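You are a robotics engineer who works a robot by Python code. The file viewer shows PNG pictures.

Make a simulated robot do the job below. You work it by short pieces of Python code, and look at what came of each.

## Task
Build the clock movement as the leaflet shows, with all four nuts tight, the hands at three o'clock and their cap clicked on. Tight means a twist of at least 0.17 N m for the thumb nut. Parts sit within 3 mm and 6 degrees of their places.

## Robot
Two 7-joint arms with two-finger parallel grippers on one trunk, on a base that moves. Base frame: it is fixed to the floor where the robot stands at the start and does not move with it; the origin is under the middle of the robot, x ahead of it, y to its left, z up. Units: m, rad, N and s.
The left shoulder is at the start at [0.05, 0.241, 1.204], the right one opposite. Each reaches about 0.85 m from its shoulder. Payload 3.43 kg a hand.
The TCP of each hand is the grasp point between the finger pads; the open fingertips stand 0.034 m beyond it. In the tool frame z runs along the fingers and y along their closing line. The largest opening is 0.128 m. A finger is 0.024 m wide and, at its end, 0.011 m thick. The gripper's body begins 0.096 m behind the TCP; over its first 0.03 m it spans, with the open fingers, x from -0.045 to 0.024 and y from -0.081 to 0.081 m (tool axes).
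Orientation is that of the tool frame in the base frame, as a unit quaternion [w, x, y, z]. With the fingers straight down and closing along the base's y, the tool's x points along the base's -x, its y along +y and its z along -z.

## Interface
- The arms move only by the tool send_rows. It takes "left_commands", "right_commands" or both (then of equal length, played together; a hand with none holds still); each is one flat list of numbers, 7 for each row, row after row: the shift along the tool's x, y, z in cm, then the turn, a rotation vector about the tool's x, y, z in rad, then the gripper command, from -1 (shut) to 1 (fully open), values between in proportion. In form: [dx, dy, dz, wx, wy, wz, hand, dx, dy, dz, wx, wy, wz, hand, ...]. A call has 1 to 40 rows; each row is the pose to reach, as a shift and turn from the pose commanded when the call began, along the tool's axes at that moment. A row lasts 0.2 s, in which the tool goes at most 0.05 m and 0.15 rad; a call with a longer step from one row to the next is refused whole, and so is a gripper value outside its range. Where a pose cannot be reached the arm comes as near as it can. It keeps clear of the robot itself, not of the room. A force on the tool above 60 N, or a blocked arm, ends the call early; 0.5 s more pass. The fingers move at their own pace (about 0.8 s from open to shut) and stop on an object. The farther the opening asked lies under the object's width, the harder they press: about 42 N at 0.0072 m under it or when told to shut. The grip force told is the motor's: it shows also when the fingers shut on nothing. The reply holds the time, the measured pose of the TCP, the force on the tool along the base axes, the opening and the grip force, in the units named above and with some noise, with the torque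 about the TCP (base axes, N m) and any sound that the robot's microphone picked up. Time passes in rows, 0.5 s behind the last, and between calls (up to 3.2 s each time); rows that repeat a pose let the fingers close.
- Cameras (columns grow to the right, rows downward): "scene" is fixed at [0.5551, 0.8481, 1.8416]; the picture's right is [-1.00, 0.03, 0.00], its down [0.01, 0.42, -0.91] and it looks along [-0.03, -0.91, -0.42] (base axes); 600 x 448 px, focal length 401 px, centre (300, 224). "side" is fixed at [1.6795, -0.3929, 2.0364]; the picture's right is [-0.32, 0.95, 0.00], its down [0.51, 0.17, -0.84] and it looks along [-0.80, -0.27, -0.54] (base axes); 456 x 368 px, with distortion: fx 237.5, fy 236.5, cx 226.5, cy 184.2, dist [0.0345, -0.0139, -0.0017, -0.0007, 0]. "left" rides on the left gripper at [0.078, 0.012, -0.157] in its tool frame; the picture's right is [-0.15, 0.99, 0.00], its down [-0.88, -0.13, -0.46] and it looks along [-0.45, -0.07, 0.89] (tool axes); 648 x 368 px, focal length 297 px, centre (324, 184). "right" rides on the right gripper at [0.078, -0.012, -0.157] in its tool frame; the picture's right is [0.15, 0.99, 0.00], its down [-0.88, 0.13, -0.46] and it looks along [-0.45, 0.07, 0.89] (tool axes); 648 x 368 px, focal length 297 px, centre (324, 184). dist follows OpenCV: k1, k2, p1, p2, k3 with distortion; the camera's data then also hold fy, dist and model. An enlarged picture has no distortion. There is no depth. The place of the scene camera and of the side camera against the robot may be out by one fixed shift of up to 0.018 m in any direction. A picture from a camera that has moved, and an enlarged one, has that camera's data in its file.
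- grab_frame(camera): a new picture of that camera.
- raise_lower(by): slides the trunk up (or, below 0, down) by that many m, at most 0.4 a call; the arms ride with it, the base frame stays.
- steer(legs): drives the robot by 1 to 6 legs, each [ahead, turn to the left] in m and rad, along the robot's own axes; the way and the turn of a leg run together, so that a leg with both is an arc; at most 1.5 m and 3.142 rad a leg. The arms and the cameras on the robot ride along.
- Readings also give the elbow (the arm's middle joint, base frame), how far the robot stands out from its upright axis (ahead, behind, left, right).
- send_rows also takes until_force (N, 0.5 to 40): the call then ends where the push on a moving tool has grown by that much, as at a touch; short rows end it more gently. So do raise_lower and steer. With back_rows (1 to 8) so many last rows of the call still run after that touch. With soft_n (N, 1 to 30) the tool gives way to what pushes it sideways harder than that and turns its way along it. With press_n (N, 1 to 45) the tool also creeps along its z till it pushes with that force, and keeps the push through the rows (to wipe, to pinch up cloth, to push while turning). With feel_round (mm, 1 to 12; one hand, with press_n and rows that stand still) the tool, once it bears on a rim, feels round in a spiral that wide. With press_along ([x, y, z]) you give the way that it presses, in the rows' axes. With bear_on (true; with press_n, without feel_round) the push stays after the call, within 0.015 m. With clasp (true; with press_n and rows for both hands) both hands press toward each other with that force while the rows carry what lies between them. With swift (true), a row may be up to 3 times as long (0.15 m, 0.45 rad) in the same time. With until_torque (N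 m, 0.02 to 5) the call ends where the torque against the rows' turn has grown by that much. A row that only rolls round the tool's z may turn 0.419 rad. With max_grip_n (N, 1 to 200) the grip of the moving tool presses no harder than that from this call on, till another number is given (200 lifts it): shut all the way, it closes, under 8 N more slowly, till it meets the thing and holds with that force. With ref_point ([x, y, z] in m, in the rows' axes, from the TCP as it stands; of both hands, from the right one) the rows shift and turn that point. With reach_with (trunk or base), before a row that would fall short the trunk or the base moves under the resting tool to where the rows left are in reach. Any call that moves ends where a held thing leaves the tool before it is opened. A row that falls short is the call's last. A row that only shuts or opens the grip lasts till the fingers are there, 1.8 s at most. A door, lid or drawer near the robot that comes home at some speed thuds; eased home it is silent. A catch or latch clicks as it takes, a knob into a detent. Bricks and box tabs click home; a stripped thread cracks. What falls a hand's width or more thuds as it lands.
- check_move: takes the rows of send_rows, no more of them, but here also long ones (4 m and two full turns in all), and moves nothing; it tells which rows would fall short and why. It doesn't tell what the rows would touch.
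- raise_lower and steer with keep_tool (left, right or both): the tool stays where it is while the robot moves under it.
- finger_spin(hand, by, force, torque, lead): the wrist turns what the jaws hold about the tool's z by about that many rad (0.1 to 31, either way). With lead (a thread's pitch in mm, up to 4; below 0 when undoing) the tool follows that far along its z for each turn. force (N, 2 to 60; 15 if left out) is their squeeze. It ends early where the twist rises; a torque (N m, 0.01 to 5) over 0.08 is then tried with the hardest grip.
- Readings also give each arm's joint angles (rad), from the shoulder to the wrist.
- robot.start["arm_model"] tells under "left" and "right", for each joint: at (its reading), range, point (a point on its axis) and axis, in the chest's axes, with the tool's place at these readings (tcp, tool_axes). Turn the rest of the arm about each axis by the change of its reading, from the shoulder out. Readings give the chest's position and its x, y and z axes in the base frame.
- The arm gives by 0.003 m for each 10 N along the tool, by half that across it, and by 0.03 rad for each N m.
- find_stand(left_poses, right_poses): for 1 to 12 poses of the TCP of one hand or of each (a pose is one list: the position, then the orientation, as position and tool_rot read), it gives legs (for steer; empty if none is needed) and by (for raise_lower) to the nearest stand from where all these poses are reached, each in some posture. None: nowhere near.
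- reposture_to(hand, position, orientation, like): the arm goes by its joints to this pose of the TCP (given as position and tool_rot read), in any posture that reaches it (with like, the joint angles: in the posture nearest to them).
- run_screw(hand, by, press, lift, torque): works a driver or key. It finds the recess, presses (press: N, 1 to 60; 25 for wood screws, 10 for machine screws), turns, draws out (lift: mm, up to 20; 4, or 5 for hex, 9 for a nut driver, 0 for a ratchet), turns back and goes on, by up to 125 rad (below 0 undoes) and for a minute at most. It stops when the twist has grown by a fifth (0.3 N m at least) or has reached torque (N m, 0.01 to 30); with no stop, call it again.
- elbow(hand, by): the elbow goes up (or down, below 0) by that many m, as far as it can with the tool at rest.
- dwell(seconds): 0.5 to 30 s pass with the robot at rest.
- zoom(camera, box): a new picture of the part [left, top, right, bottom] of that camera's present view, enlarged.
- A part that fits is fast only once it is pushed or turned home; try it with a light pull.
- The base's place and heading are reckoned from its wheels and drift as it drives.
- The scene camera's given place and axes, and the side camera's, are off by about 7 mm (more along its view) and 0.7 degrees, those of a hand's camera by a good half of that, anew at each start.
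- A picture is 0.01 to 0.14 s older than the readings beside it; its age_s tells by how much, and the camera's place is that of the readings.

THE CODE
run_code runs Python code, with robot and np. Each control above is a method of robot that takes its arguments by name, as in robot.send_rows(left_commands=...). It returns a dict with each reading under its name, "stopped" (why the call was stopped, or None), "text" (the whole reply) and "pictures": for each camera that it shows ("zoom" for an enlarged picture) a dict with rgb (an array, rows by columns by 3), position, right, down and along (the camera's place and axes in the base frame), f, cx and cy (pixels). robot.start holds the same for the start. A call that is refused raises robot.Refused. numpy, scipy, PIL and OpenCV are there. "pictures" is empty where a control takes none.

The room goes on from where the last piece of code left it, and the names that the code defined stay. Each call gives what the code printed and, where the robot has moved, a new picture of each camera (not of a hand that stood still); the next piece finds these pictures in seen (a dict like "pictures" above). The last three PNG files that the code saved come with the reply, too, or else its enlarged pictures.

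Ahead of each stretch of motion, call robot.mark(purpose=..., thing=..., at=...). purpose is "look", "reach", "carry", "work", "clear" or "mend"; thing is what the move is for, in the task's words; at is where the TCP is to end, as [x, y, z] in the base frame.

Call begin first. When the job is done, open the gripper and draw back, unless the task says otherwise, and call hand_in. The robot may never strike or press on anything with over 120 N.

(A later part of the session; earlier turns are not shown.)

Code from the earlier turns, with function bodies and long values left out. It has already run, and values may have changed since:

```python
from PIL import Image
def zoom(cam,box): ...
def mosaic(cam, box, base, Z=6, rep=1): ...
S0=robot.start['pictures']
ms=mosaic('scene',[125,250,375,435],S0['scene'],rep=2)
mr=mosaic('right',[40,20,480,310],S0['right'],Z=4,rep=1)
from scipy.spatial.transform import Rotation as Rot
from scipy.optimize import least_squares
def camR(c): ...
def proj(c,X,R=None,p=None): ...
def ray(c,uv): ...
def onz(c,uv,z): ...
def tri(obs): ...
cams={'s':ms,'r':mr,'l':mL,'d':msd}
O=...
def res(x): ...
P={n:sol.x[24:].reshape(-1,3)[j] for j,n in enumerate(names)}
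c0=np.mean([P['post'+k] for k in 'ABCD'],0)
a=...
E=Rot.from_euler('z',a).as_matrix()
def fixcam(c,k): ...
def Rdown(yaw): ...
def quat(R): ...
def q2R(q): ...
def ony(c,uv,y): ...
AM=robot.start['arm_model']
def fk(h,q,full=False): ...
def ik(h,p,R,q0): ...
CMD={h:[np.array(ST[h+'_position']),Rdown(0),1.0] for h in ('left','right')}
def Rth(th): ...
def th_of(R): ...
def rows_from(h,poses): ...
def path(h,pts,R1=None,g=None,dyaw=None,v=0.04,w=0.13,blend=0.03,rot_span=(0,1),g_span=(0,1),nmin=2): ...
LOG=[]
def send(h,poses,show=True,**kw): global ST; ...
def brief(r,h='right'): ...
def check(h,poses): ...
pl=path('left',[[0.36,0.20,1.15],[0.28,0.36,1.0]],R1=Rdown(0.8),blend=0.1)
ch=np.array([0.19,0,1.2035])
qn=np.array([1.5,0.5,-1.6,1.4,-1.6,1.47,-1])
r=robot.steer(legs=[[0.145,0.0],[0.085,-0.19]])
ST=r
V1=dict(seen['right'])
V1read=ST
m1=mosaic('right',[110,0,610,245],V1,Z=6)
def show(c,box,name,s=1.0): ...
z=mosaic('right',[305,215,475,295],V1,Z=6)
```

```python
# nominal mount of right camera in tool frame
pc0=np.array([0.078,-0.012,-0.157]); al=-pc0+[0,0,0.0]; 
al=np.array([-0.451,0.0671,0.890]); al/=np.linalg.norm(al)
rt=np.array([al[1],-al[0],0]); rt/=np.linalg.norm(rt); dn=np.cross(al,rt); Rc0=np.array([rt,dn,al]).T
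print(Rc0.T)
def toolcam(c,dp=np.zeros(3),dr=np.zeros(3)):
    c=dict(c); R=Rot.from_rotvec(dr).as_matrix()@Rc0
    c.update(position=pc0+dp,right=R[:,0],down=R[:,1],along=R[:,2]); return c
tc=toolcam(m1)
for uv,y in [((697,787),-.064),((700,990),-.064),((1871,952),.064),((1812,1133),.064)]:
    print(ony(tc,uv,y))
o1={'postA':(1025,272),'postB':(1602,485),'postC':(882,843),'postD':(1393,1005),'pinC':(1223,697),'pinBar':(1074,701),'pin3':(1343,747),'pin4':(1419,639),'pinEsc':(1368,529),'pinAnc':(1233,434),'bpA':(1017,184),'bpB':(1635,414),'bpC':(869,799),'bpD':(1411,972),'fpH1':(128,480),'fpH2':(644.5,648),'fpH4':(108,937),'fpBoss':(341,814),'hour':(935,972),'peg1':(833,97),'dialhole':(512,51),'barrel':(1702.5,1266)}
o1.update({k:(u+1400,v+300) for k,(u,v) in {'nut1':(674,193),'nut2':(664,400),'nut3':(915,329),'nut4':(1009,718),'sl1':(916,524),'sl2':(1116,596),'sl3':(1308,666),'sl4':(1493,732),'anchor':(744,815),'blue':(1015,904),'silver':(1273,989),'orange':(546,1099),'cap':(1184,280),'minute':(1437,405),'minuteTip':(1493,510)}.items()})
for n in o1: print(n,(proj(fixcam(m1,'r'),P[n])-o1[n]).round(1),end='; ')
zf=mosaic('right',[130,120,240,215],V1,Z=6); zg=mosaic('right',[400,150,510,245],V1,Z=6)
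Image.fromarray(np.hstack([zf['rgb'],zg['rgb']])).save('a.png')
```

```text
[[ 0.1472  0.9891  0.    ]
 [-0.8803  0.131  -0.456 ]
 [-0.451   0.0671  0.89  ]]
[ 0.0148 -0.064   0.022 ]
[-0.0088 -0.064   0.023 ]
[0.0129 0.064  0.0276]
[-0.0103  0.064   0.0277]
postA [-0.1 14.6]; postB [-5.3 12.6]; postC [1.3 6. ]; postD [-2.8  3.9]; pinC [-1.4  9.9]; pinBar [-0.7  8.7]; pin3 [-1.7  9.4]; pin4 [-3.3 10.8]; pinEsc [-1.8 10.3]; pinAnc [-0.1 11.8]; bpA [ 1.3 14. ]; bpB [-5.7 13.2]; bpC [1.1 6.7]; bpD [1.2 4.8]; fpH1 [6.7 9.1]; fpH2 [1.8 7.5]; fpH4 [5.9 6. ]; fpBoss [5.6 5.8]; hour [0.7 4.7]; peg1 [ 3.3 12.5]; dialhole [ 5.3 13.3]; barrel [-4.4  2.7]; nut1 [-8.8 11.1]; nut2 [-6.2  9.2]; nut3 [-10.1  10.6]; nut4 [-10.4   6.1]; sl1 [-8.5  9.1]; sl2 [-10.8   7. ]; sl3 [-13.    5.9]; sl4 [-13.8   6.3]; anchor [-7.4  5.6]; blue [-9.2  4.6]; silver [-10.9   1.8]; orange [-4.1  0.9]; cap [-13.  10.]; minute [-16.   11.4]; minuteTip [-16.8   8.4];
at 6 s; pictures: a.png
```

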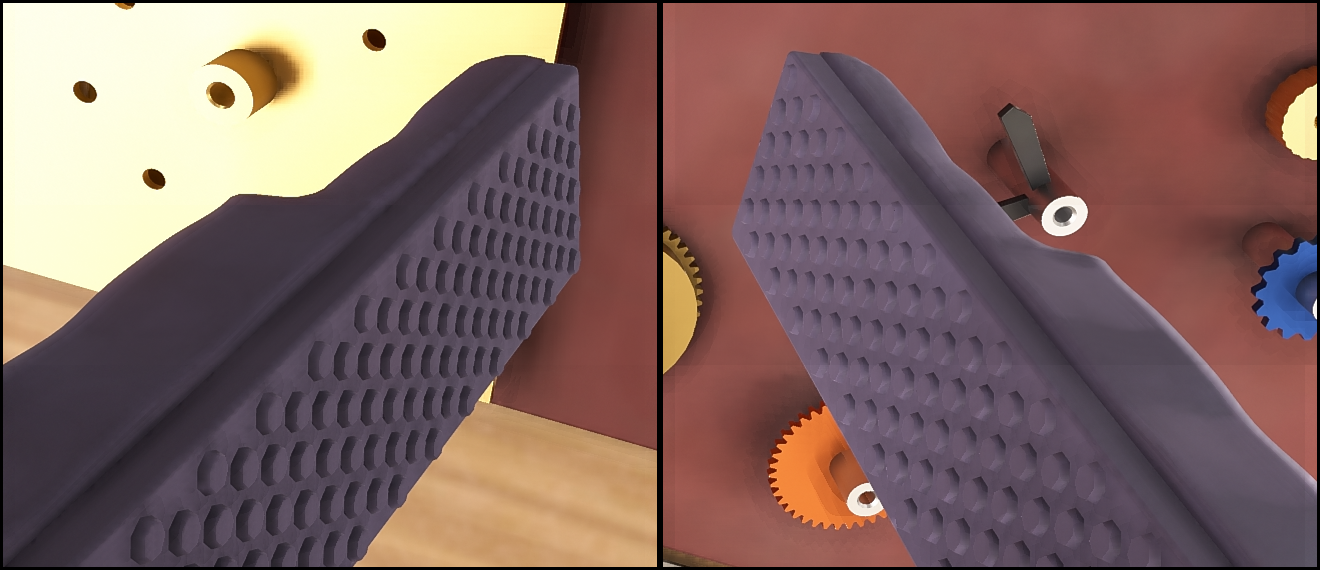

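```python
from scipy.sparse import lil_matrix
def tool_from_cam(c):
    R=camR(c)@Rc0.T; return c['position']-R@pc0,R
VIEWS=[]  # dict(c=cam, obs={name:uv}, kind, p,R tool pose prior, sp, sr, w)
def lite(c): return {k:v for k,v in c.items() if k!='rgb'}
def addview(c,obs,kind='hand',read=None,sig=0.8,pose=None):
    v=dict(c=lite(c),obs=dict(obs),kind=kind,sig=sig)
    if kind in('hand','hand0'):
        p,R=tool_from_cam(c); sp,sr=0.0008,0.002
        if read is not None:
            p=(p+np.array(read['right_position']))/2
            R=Rot.from_matrix([R,q2R(read['right_tool_rot'])]).mean().as_matrix(); sp=0.0006
        if kind=='hand0': sp,sr=0.006,0.006
        v.update(p=p,R=R,sp=sp,sr=sr)
    VIEWS.append(v); return v
for k,kind in [('s','fix'),('d','fix'),('l','fix'),('r','hand0')]:
    addview(cams[k],{n:O[n][k] for n in O if k in O[n]},kind,sig=1.2)
addview(m1,o1,'hand',V1read)
MNT=np.zeros(6)
def viewcam(v,d=None,m=None):
    d=v.get('d',np.zeros(6)) if d is None else d; m=MNT if m is None else m
    dR=Rot.from_rotvec(d[3:]).as_matrix()
    if v['kind']=='fix': return dR@camR(v['c']),v['c']['position']+d[:3]
    Rt=dR@v['R']; return Rt@Rot.from_rotvec(m[3:]).as_matrix()@Rc0, v['p']+d[:3]+Rt@(pc0+m[:3])
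def cam_of(v,c=None):
    R,p=viewcam(v); c=dict(v['c'] if c is None else c); c.update(position=p,right=R[:,0],down=R[:,1],along=R[:,2]); return c
def BA(verbose=True,extra=None):
    global MNT
    nm=sorted({n for v in VIEWS for n in v['obs']}); ix={n:i for i,n in enumerate(nm)}; nv=len(VIEWS)
    for v in VIEWS: v['_i']=[ix[n] for n in v['obs']]; v['_uv']=np.array([v['obs'][n] for n in v['obs']],float).reshape(-1,2)
    X0=np.array([P[n] for n in nm])
    def f(x,parts=False):
        m=x[:6]; D=x[6:6+6*nv].reshape(-1,6); X=x[6+6*nv:].reshape(-1,3); out=[m[:3]/0.003,m[3:]/0.006]; pr=[]
        for v,d in zip(VIEWS,D):
            R,p=viewcam(v,d,m); e=(proj(v['c'],X[v['_i']],R,p)-v['_uv']); pr.append(e); e=e.ravel()/v['sig']
            out.append(np.sign(e)*np.sqrt(2*(np.sqrt(1+e*e)-1)))
            out+= [d[:3]/0.015,d[3:]/0.015] if v['kind']=='fix' else [d[:3]/v['sp'],d[3:]/v['sr']]
        out.append(((X-X0)/0.05).ravel())
        g=lambda n:X[ix[n]]
        out.append(np.array([np.linalg.norm(g(p)-g(q))-0.124 for p,q in [('postA','postB'),('postC','postD'),('postA','postC'),('postB','postD')]])/0.0004)
        out.append(np.array([g('postA')[2]-g('post'+k)[2] for k in 'BCD']+[g('bpA')[2]-g('bp'+k)[2] for k in 'BCD'])/0.0002)
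        if extra: out.append(extra(m,g))
        return pr if parts else np.concatenate(out)
    x0=np.r_[MNT,np.concatenate([v.get('d',np.zeros(6)) for v in VIEWS]),X0.ravel()]
    s=least_squares(f,x0,x_scale=1e-3,method='lm' if False else 'trf',max_nfev=25)
    MNT=s.x[:6]
    for i,v in enumerate(VIEWS): v['d']=s.x[6+6*i:12+6*i]
    for n in nm: P[n]=s.x[6+6*nv:].reshape(-1,3)[ix[n]]
    if verbose:
        sd=np.sqrt(np.diag(np.linalg.inv(s.jac.T@s.jac)))
        print('mount',MNT*1e3,'sd',sd[:6]*1e3)
        for v,e in zip(VIEWS,f(s.x,True)):
            k=np.argmax(np.abs(e).max(1)); print(v['kind'],(v['d']*1e3).round(1),'rms',np.sqrt((e**2).mean()).round(2),list(v['obs'])[k],e[k].round(1))
BA()
def frame():
    global a,E,c0
    c0=np.mean([P['post'+k] for k in 'ABCD'],0)
    a=np.mean([np.arctan2(*(P[q]-P[p])[[1,0]]) for p,q in [('postA','postC'),('postB','postD')]]+[np.arctan2(*(P[q]-P[p])[[1,0]])-np.pi/2 for p,q in [('postA','postB'),('postC','postD')]])
    E=Rot.from_euler('z',a).as_matrix()
def loc(X): return (np.asarray(X)-c0*[1,1,0])@E
def glob(x): return E@np.asarray(x,float)+c0*[1,1,0]
frame(); print(c0,np.degrees(a))
for n in ['pinC','pinBar','pin3','pin4','pinEsc','pinAnc','bpA','barrel','gold','matA']: print(n,P[n],loc(P[n]))
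pt,Rt=tool_from_cam(m1)
CMD['right']=[(pt+np.array(ST['right_position']))/2,Rdown(-0.188),1.0]
pp=path('right',[P['barrel']+[0,0,0.11]],dyaw=np.radians(125-th_of(CMD['right'][1])%360),g=-0.2)
print(len(pp),th_of(pp[-1][1]),check('right',pp))
for n in ['gold','silver']:
    pp2=path('right',[P[n]+[0,0,0.03]],dyaw=np.radians(125-th_of(CMD['right'][1])%360),g=-0.2); print(n,check('right',pp2))
```

```text
mount [-0.4424  0.6918  0.6558  1.0494  1.2995  2.0157] sd [2.6659 2.6574 2.663  3.1282 3.3958 4.3131]
fix [-3.3 -0.7  4.7 -4.8 -9.7 15.3] rms 0.55 hour [-0.2 -2.4]
fix [-5.1 -9.7  1.7 -3.  -1.7 -2.1] rms 0.61 silver [0.2 2.4]
fix [-0.  -2.7  1.7  5.5  0.6  5.5] rms 0.59 matA [-0.1  2.6]
hand0 [-2.4  0.1  1.1  0.7  1.5  1.5] rms 0.42 bpD [-1.4 -0.9]
hand [ 0.   0.  -0.  -0.2  0.  -0.4] rms 0.14 postA [-0.5  0.2]
[ 0.5158 -0.4475  0.9279] -21.394998071593548
pinC [ 0.5159 -0.4475  0.9491] [0.0001 0.0001 0.9491]
pinBar [ 0.5247 -0.4832  0.9116] [ 0.0213 -0.03    0.9116]
pin3 [ 0.5382 -0.4221  0.9115] [0.0116 0.0318 0.9115]
pin4 [ 0.5142 -0.4044  0.9115] [-0.0172  0.0395  0.9115]
pinEsc [ 0.4898 -0.4153  0.9114] [-0.0359  0.0205  0.9114]
pinAnc [ 0.469  -0.4436  0.9115] [-0.045  -0.0135  0.9115]
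bpA [ 0.4193 -0.49    0.8689] [-0.0744 -0.0748  0.8689]
barrel [ 0.6965 -0.3253  0.8909] [0.1237 0.1797 0.8909]
gold [ 0.776  -0.1719  0.8915] [0.1417 0.3515 0.8915]
matA [0.5668 0.0597 0.8511] [-0.1375  0.4909  0.8511]
23 -169.37660847686587 every row is in reach
gold right hand would fall short: row 15, 16, 17, 18, 19, 20, 21, 22, 23 (row 15: joint 1, 2 at its end (1 is at the shoulder); short by 0.021 m and 0.0 rad; another posture of the arm reaches the last pose; with reach_with the robot looks for a place from which the rows are in reach)
silver right hand would fall short: row 14, 15, 16, 17, 18, 19, 20, 21, 22, 23 (row 14: joint 1, 2 at its end (1 is at the shoulder); short by 0.028 m and 0.0 rad; another posture of the arm reaches the last pose; with reach_with the robot looks for a place from which the rows are in reach)
at 6 s; pictures: scene, side
```

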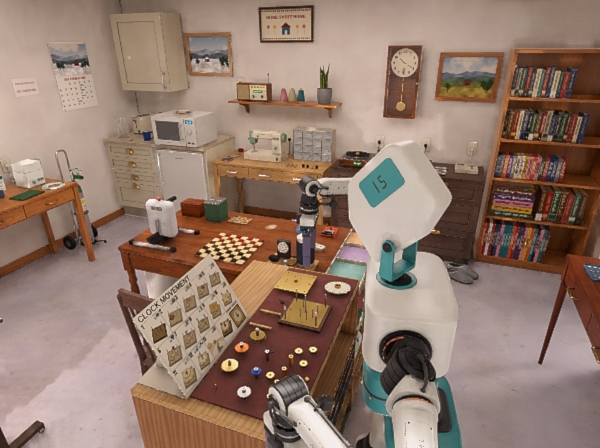

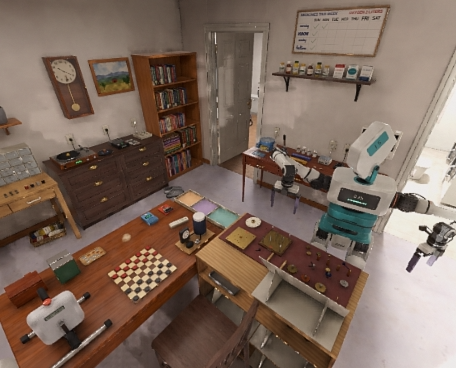

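```python
_path=path
def path(h,pts,R1=None,g=None,th=None,dyaw=None,**kw):
    R0=CMD[h][1]
    if th is not None:   # bearings are kept in -120..200 deg, the wrist's free range
        t0=(th_of(R0)+130)%360-130; dyaw=np.radians(th-t0); R1=Rth(th) if R1 is None else R1
    elif dyaw is not None and R1 is None: R1=Rot.from_euler('z',dyaw).as_matrix()@R0
    return _path(h,pts,R1=R1,g=g,dyaw=dyaw,**kw)
ch=np.array([0.229,-0.006,1.203]); Rch=Rot.from_euler('z',-0.188).as_matrix()
def ikb(p,R,q0): return ik('right',Rch.T@(np.asarray(p)-ch),Rch.T@R,np.asarray(q0,float))
tgt=P['barrel']+[0,0,0.12]
qt,e=ikb(tgt,Rth(125),[1.5,0.6,-1.5,1.4,-1.6,1.5,-1.2]); print(qt,e)
qs=np.array(ST['right_joint angles'])
for t in np.linspace(0,1,9):
    p,R,pts=fk('right',qs+(qt-qs)*t,True); print((Rch@p+ch).round(3),(Rch@R[:,2]).round(2),(Rch@pts[3]+ch).round(2))
```

```text
[ 1.6089  0.7083 -1.4887  1.5124 -1.548   1.6791 -1.1897] 4.37500502175138e-06
[ 0.503 -0.434  1.16 ] [-0.  0. -1.] [ 0.22 -0.53  1.34]
[ 0.496 -0.478  1.138] [ 0.07  0.11 -0.99] [ 0.19 -0.54  1.3 ]
[ 0.499 -0.498  1.102] [ 0.11  0.22 -0.97] [ 0.18 -0.56  1.25]
[ 0.518 -0.494  1.061] [ 0.13  0.32 -0.94] [ 0.2  -0.56  1.2 ]
[ 0.551 -0.467  1.026] [ 0.11  0.4  -0.91] [ 0.24 -0.56  1.16]
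[ 0.59  -0.426  1.003] [ 0.06  0.41 -0.91] [ 0.29 -0.55  1.14]
[ 0.629 -0.382  0.993] [ 0.    0.36 -0.93] [ 0.34 -0.54  1.15]
[ 0.664 -0.345  0.995] [-0.03  0.22 -0.98] [ 0.4  -0.51  1.17]
[ 0.697 -0.325  1.011] [ 0.  0. -1.] [ 0.44 -0.48  1.21]
at 6 s; pictures: none, as the robot has not moved
```

```python
tgt=P['barrel']+[-0.02,-0.01,0.19]
qt,e=ikb(tgt,Rth(125),qt); print(qt,e)
print(min((Rch@(fk('right',qs+(qt-qs)*t)[0]+fk('right',qs+(qt-qs)*t)[1]@[0,sg*0.075,0.034])+ch)[2] for t in np.linspace(0,1,21) for sg in(-1,1)))
L=lambda x:[float(v) for v in x]
robot.mark(purpose='reach',thing='barrel wheel (step 2)',at=L(tgt))
r=robot.reposture_to(hand='right',position=L(tgt),orientation=L(quat(Rth(125))),like=L(qt)); ST=r
CMD['right']=[tgt.copy(),Rth(125),1.0]; brief(r); print(r['right_joint angles'],r['right_elbow'],r['chest position'])
```

```text
[ 1.7246  0.7487 -1.4339  1.5425 -1.462   1.8143 -1.1814] 2.9363545382546723e-06
0.9970539419342447
t 10.0 pos [0.6777, -0.335, 1.0814] err mm [1.2 0.3 0.5] rerr [-0.006  0.002  0.002] th 125.1 F [-0.5, 0.4, -0.1] T [0.0, -0.02, -0.03] open 0.1281 gf 0.0 stop None
[1.709, 0.738, -1.401, 1.538, -1.477, 1.838, -1.18] [0.4318, -0.4899, 1.2355] [0.2294, -0.0066, 1.1999]
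at 10 s; pictures: scene, right, side
```

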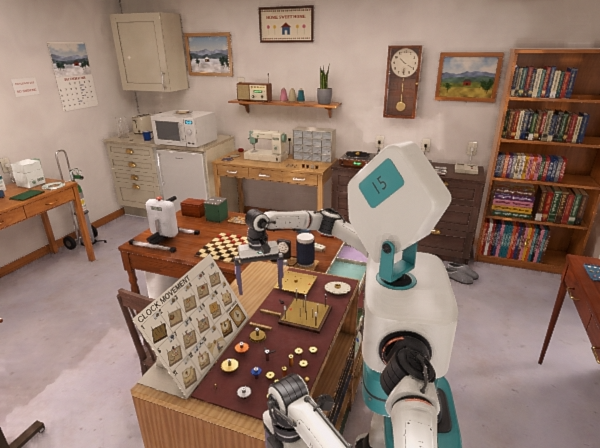

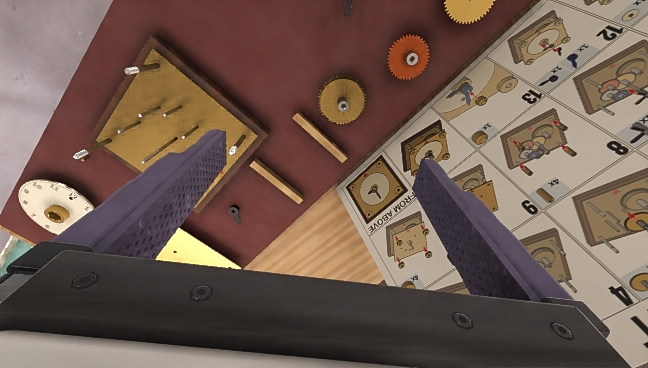

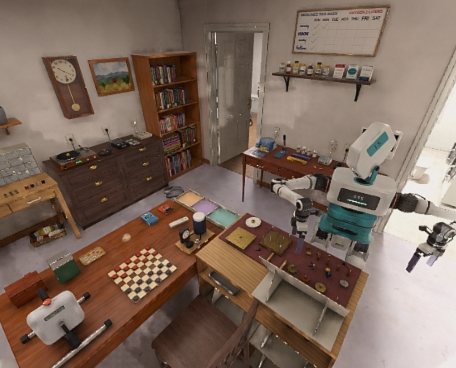

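```python
V2=dict(seen['right']); V2read=ST
m2=mosaic('right',[30,0,500,240],V2,Z=6)
zl=mosaic('right',[480,20,648,290],V2,Z=6)
Image.fromarray(zl['rgb'][::-1,::-1]).save('c.png')
from PIL import ImageDraw
def montage(c,pts,name,half=25,s=4,cols=7):
    n=len(pts); w=2*half*s; rows=(n+cols-1)//cols; im=Image.new('RGB',(w*min(cols,n),w*rows)); src=Image.fromarray(c['rgb'])
    for i,(k,uv) in enumerate(pts.items()):
        u,v=uv; t=src.transform((w,w),Image.AFFINE,(1/s,0,u+0.5-half,0,1/s,v+0.5-half),Image.BICUBIC)
        d=ImageDraw.Draw(t); h=w/2
        for q in [(h-3*s,h,h-s,h),(h+s,h,h+3*s,h),(h,h-3*s,h,h-s),(h,h+s,h,h+3*s)]: d.line(q,fill=(0,255,0))
        d.text((2,2),k,fill=(0,255,255)); d.rectangle((0,0,w-1,w-1),outline=(0,0,0)); im.paste(t,((i%cols)*w,(i//cols)*w))
    im.save(name)
v2=addview(m2,{},'hand',V2read); c2=cam_of(v2,m2)
nm=['postA','postB','postD','pinC','pinBar','pin3','pin4','pinEsc','pinAnc','bpB','bpD','bpA','hour','barrel','orange','dial','dialhole','peg1']
pr={n:proj(c2,P[n]) for n in nm}
montage(m2,pr,'a.png',cols=6)
show(m2,[1500,0,2820,1000],'b.png')
```

```text
at 10 s; pictures: c.png, a.png, b.png
```

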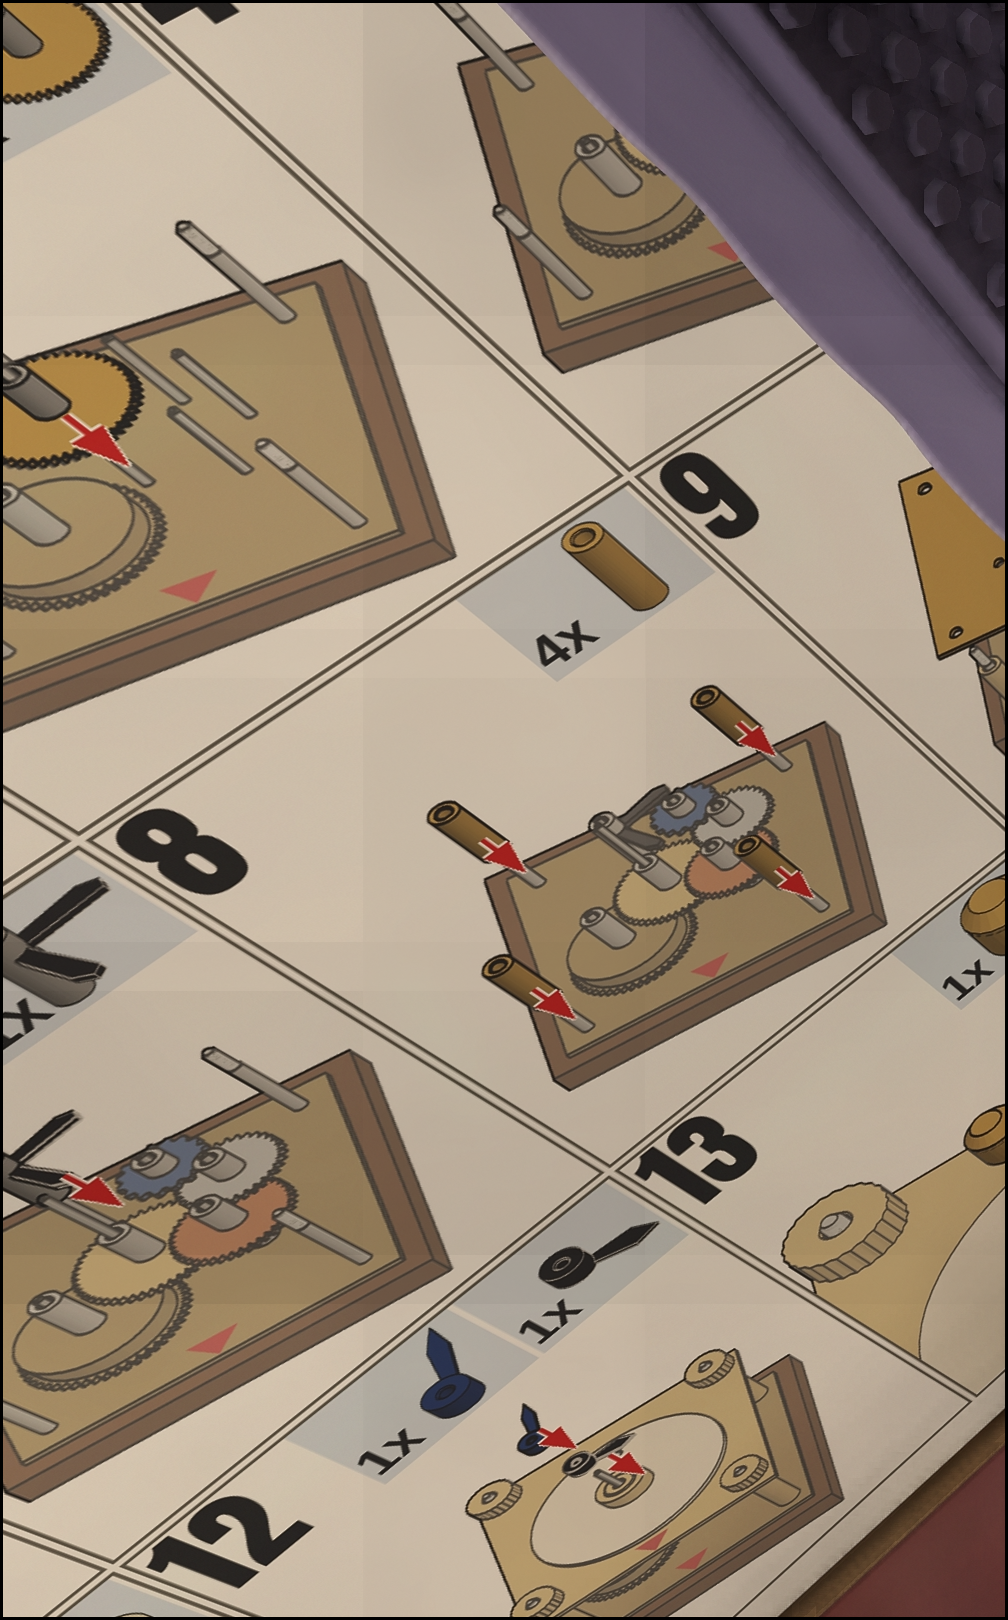

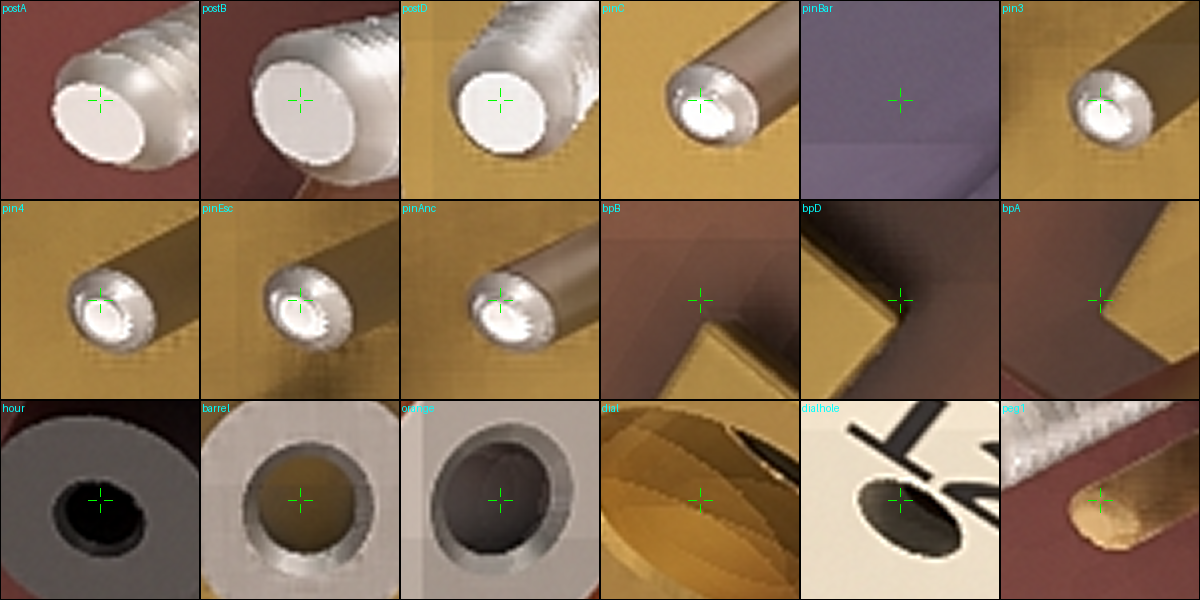

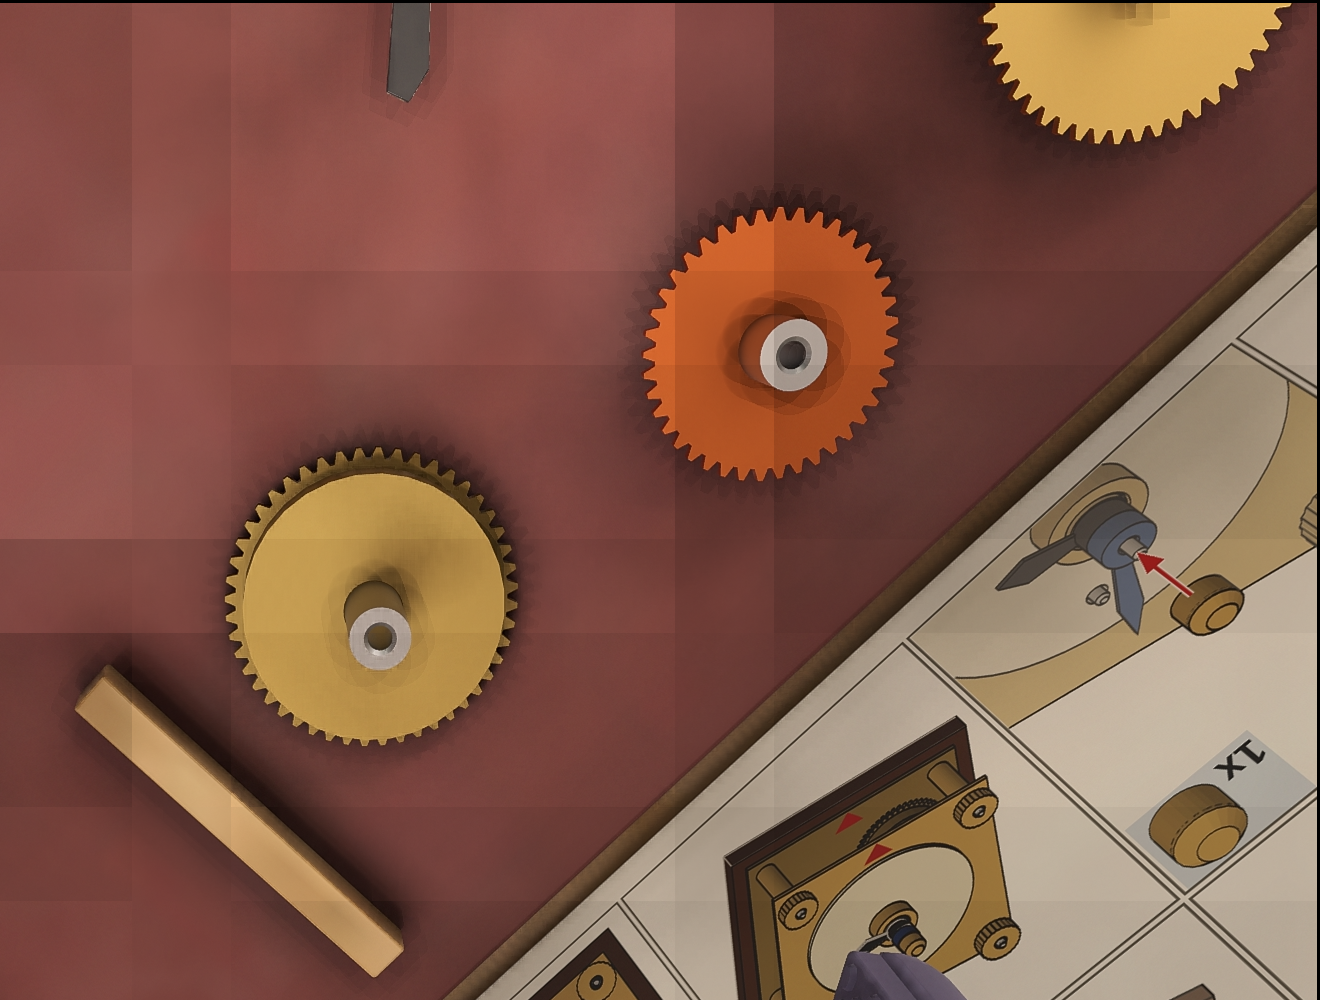

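```python
off={'postA':(-1,22),'postB':(4,13),'postD':(1,13),'pinC':(3,10),'pin3':(4,13),'pin4':(2,15),'pinEsc':(-2,13),'pinAnc':(3,16),'bpB':(7,23),'bpD':(-3,20),'bpA':(3,17),'hour':(-1,19),'barrel':(9,8),'orange':(2,-2),'dialhole':(10,18),'peg1':(6,24)}
v2['obs']={n:pr[n]+np.array(o)/4 for n,o in off.items()}
BA(); frame(); print(P['barrel'],c0)
G=lambda w: 2*w/0.128-1
tgt=P['barrel']+[0,0,0.034+0.014]
robot.mark(purpose='reach',thing='barrel wheel (step 2)',at=L(tgt))
send('right',path('right',[tgt+[0,0,0.06],tgt],g=G(0.028),g_span=(0,0.7)))
```

```text
mount [-1.1209  0.9876  0.3582  2.1234  3.3682  2.0839] sd [0.9982 1.2754 2.6528 1.808  2.0033 4.0241]
fix [-3.2 -0.4  4.3 -5.3 -8.8 16. ] rms 0.55 hour [ 0.  -2.7]
fix [-4.6 -7.6  1.2 -4.  -1.1 -1.1] rms 0.63 silver [0.2 2.4]
fix [ 0.2 -2.6  1.9  4.6  1.2  6.1] rms 0.59 matA [-0.1  2.6]
hand0 [-2.4 -0.   1.5  1.1  0.4  2.1] rms 0.47 bpD [-1.8 -0.9]
hand [ 0.   0.1  0.2 -0.3 -1.3  0.3] rms 0.26 postA [-1.1  0. ]
hand [-0.  -0.  -0.2  1.6  0.8 -0.8] rms 0.28 bpD [ 0.3 -0.7]
[ 0.6968 -0.3252  0.8909] [ 0.5159 -0.4476  0.9284]
t 11.5 pos [0.6961, -0.3262, 0.9377] err mm [-0.7 -1.  -1.2] rerr [-0.005 -0.003 -0.001] th 124.9 F [-0.3, 0.0, -0.7] T [0.01, 0.0, 0.0] open 0.0282 gf 0.1 stop None
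at 12 s; pictures: scene, right, side
```

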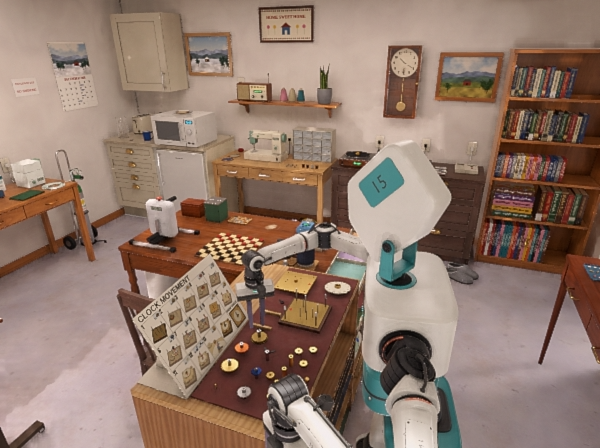

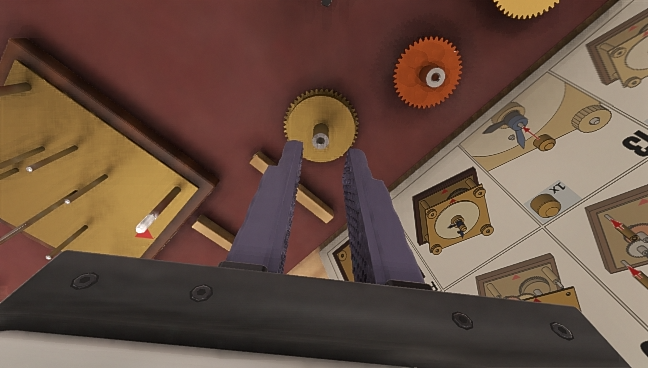

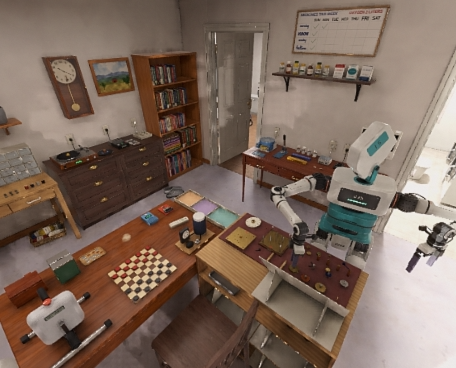

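```python
V3=dict(seen['right']); V3read=ST
m3=mosaic('right',[0,30,470,290],V3,Z=6)
v3=addview(m3,{},'hand',V3read); c3=cam_of(v3,m3)
nm=['postD','pinBar','pin3','pin4','bpD','bpB','barrel','orange']
pr={n:proj(c3,P[n]) for n in nm}
montage(m3,pr,'a.png',cols=8,half=30,s=3)
show(m3,[1500,300,2500,1200],'b.png')
zs=zoom('scene',[225,280,295,350]); Image.fromarray(zs['rgb']).save('c.png')
```

```text
at 12 s; pictures: a.png, b.png, c.png
```

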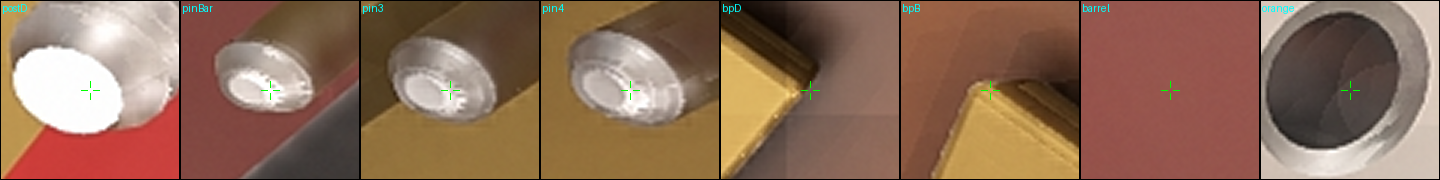

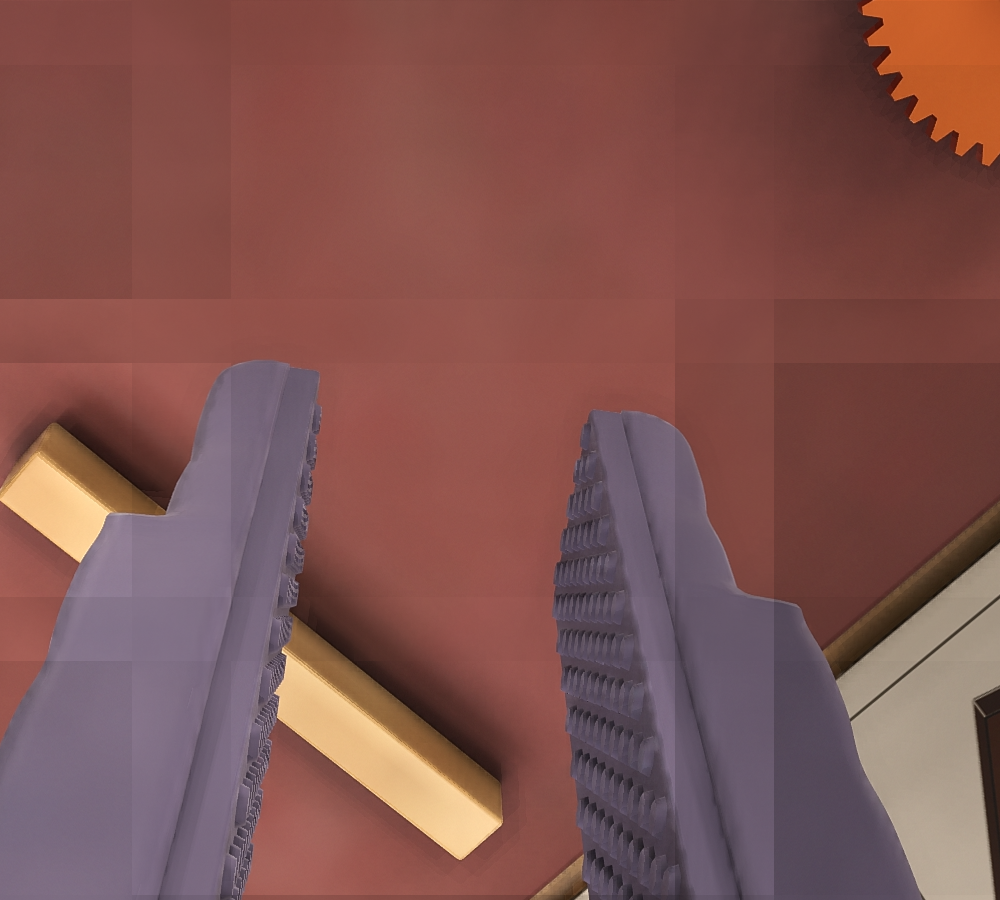

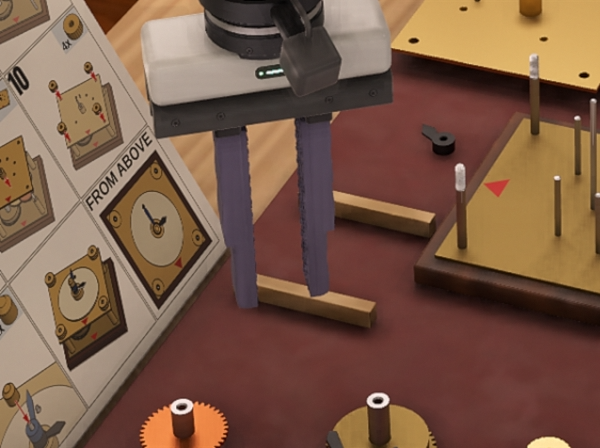

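```python
ms2=mosaic('scene',[200,255,360,425],S0['scene'])
Image.fromarray(ms2['rgb']).save('a.png')
g=robot.grab_frame(camera='right')['pictures']['right']
Image.fromarray(g['rgb']).resize((1296,736),Image.LANCZOS).save('b.png')
print(g['position'],V3['position'],m3['position'])
```

```text
[ 0.6668 -0.2527  1.0951] [ 0.6669 -0.2526  1.0948] [ 0.6668 -0.2527  1.0951]
at 12 s; pictures: a.png, b.png
```

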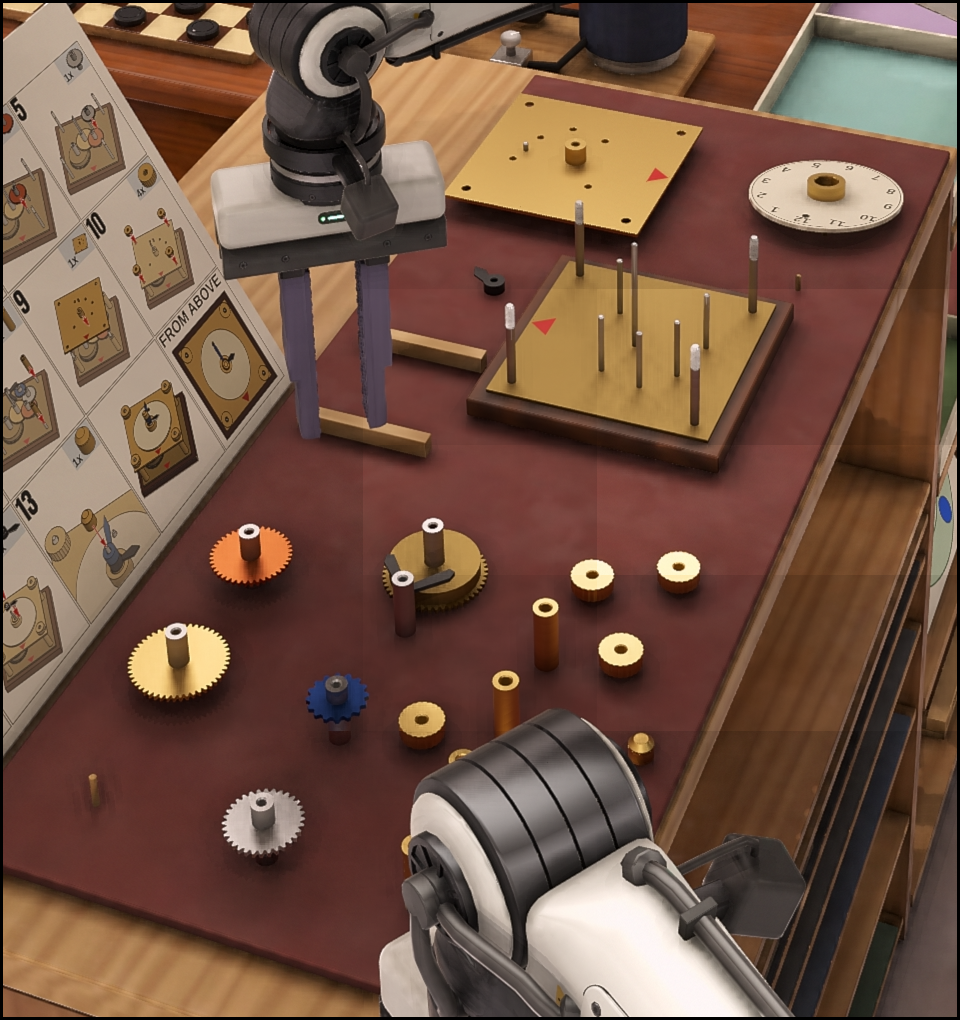

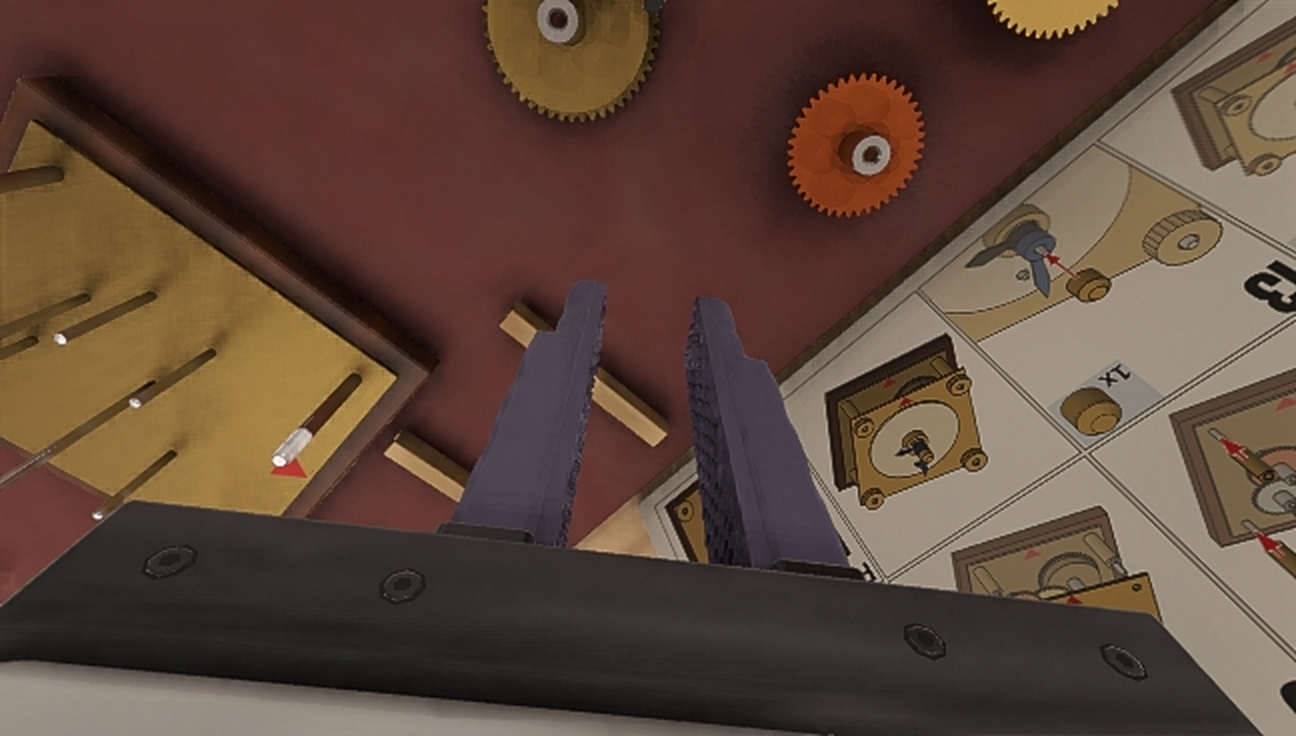

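```python
off={'postD':(-22,0),'pinBar':(-21,0),'pin3':(-23,0),'pin4':(-24,0),'bpD':(-12,1),'bpB':(-11,-5),'orange':(-8,-6)}
v3['obs']={n:pr[n]+np.array(o)/3 for n,o in off.items()}
FO=[(lite(m1),(697,787),(1,-1),0.128),(lite(m1),(700,990),(-1,-1),0.128),(lite(m1),(1871,952),(1,1),0.128),(lite(m1),(1812,1133),(-1,1),0.128),
    (lite(m3),(1819,672),(1,-1),0.0282),(lite(m3),(2090,711),(1,1),0.0282)]
def fres(m,par):
    x1,zt,e=par; R=Rot.from_rotvec(m[3:]).as_matrix()@Rc0; p=pc0+m[:3]
    return np.concatenate([proj(c,np.array([sx*x1,sy*(w/2+e),zt]),R,p)-uv for c,uv,(sx,sy),w in FO])
s=least_squares(lambda x:np.r_[fres(x[:6],x[6:])/2,(x[:3]-MNT[:3])/[0.001,0.0013,1e-5],(x[3:6]-MNT[3:])/[0.002,0.002,0.004]],np.r_[MNT,0.012,0.03,0.001])
print(s.x*1e3,(s.fun[:12]*2).round(1))
mb=mosaic('right',[230,0,345,65],V3,Z=6); Image.fromarray(mb['rgb']).resize((1380,780),Image.LANCZOS).save('a.png')
```

```text
[-1.3703  1.4794  0.3582  2.0335  3.0672  3.6954 11.7724 28.8243  0.9402] [ 0.6  1.5 -1.5 -1.6 -1.  -1.2 -0.2  1.7  0.8  0.5  1.3 -0.9]
at 12 s; pictures: a.png
```

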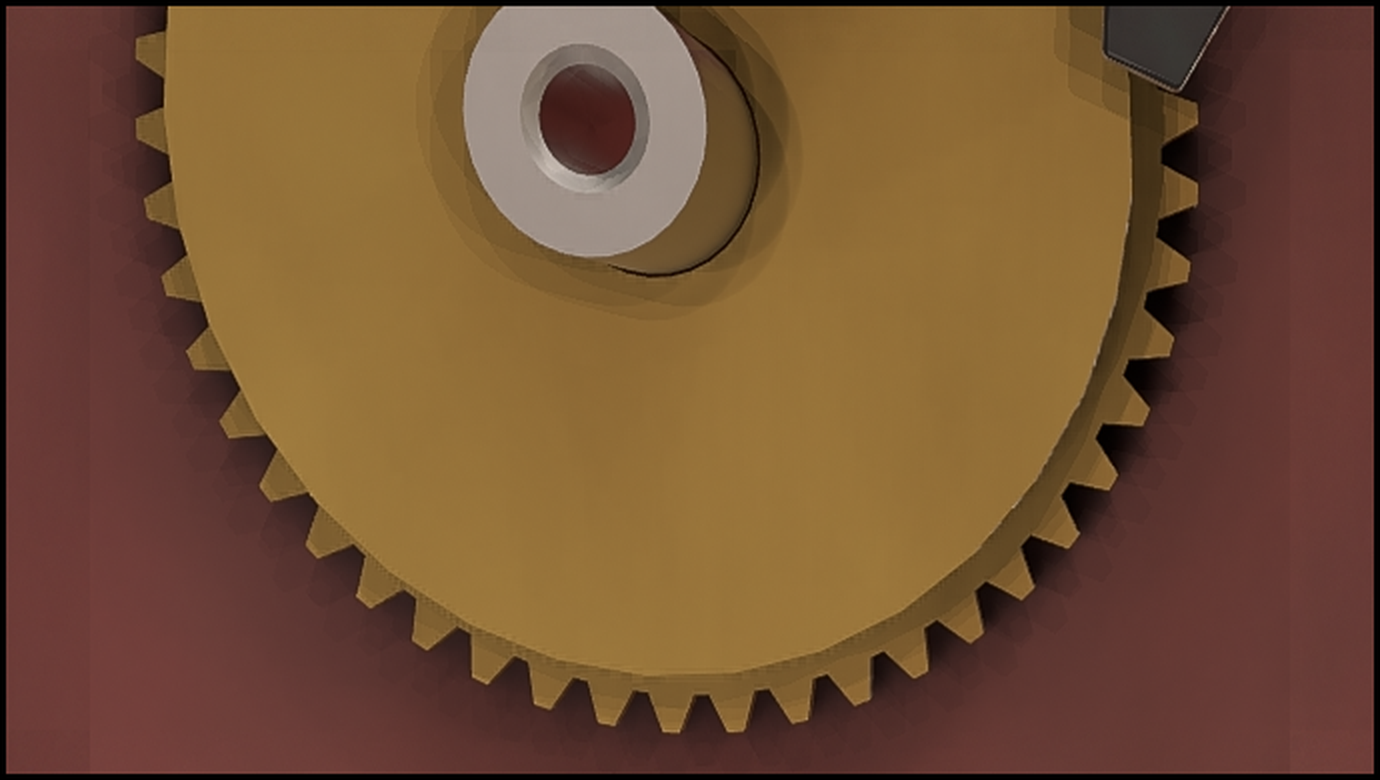

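```python
FPAR=np.array([0.0118,0.0288,0.0009])
def extra(m,g):
    return fres(m,[0.0118,ZT,0.00094])/2
ZT=0.034
BA(extra=extra); frame()
cb=cam_of(v3,mb); zt=P['barrel'][2]; print('hub top z',zt,'orange',P['orange'],'mat',P['matA'][2],'plate',P['bpA'][2])
U=lambda u,v:((u+.5)/2-.5,(v+.5)/2-.5)
bar=onz(cb,U(585,118),zt); print(bar,loc(bar))
print('hub r',np.linalg.norm(onz(cb,U(464,110),zt)-bar),'cham r',np.linalg.norm(onz(cb,U(521,115),zt)-bar),'bore r',np.linalg.norm(onz(cb,U(539,115),zt-0.0008)-bar+[0,0,0.0008]))
for z in (zt-0.02,zt-0.025,zt-0.03): print('drum',z,[np.linalg.norm((onz(cb,U(*uv),z)-bar)[:2]).round(4) for uv in [(165,100),(1131,180),(690,675),(759,160)]])
for z in (zt-0.034,zt-0.038): print('teeth',z,[np.linalg.norm((onz(cb,U(*uv),z)-bar)[:2]).round(4) for uv in [(136,125),(1198,190),(735,733)]])
sfix=cam_of(VIEWS[0],ms2); print('scene',onz(sfix,(433,525),zt))
t1=tri([(cam_of(VIEWS[0],ms),(902,605)),(cam_of(VIEWS[3],mr),(1354,948)),(cam_of(VIEWS[4],m1),(2090,1010))]); t2=tri([(cam_of(VIEWS[0],ms),(839,589)),(cam_of(VIEWS[3],mr),(1305,1004)),(cb,U(1143,72))])
print('arm tips',t1,t2,loc(t1),loc(t2),loc(P['anchor']))
for uv in [(1104,53),(1181,91)]: print(np.linalg.norm((onz(cb,U(*uv),t2[2])-bar)[:2]))
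zl_=mosaic('left',[200,115,470,200],S0['left'],Z=5); Image.fromarray(zl_['rgb']).save('a.png')
```

```text
mount [-1.5232  1.6333  5.3546  2.7179  4.1446  3.9455] sd [0.3557 0.3565 0.341  1.4851 1.7719 1.5639]
fix [-0.7 -0.8 -0.6 -5.2 -8.5 14.3] rms 0.55 hour [ 0.  -2.7]
fix [-4.9 -8.8 -4.  -4.3 -1.1 -2.6] rms 0.64 silver [0.1 2.5]
fix [ 1.2 -2.2 -3.   4.6  1.5  4.4] rms 0.57 matA [-0.1  2.5]
hand0 [-2.2  0.2  1.7  1.6  0.3  2.1] rms 0.49 bpD [-1.9 -0.8]
hand [-0.   0.   0.3 -0.  -1.6  0.4] rms 0.27 postA [-1.2 -0. ]
hand [-0.3  0.  -0.1  1.2  0.2 -0.7] rms 0.29 postA [ 0.4 -0.6]
hand [ 0.3 -0.  -0.2  0.7  1.   0.1] rms 0.15 pin4 [ 0.1 -0.3]
hub top z 0.8860263396252746 orange [ 0.7456 -0.2513  0.8862] mat 0.8463364623954222 plate 0.8646698394797129
[ 0.6392 -0.2528  0.886 ] [0.0435 0.226  0.886 ]
hub r 0.005948613171555968 cham r 0.0031491248819908715 bore r 0.002380737962759869
drum 0.8660263396252745 [np.float64(0.0254), np.float64(0.027), np.float64(0.0266), np.float64(0.0067)]
drum 0.8610263396252745 [np.float64(0.0266), np.float64(0.027), np.float64(0.027), np.float64(0.0062)]
drum 0.8560263396252745 [np.float64(0.0278), np.float64(0.0269), np.float64(0.0273), np.float64(0.0058)]
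teeth 0.8520263396252745 [np.float64(0.0305), np.float64(0.0308), np.float64(0.0309)]
teeth 0.8480263396252745 [np.float64(0.0314), np.float64(0.0309), np.float64(0.0312)]
scene [ 0.6392 -0.2539  0.886 ]
arm tips [ 0.6275 -0.2238  0.8755] [ 0.6642 -0.2393  0.8751] [0.022  0.2488 0.8755] [0.0619 0.2478 0.8751] [0.042  0.2714 0.8864]
0.025768180150849612
0.029565797050224375
at 12 s; pictures: a.png
```

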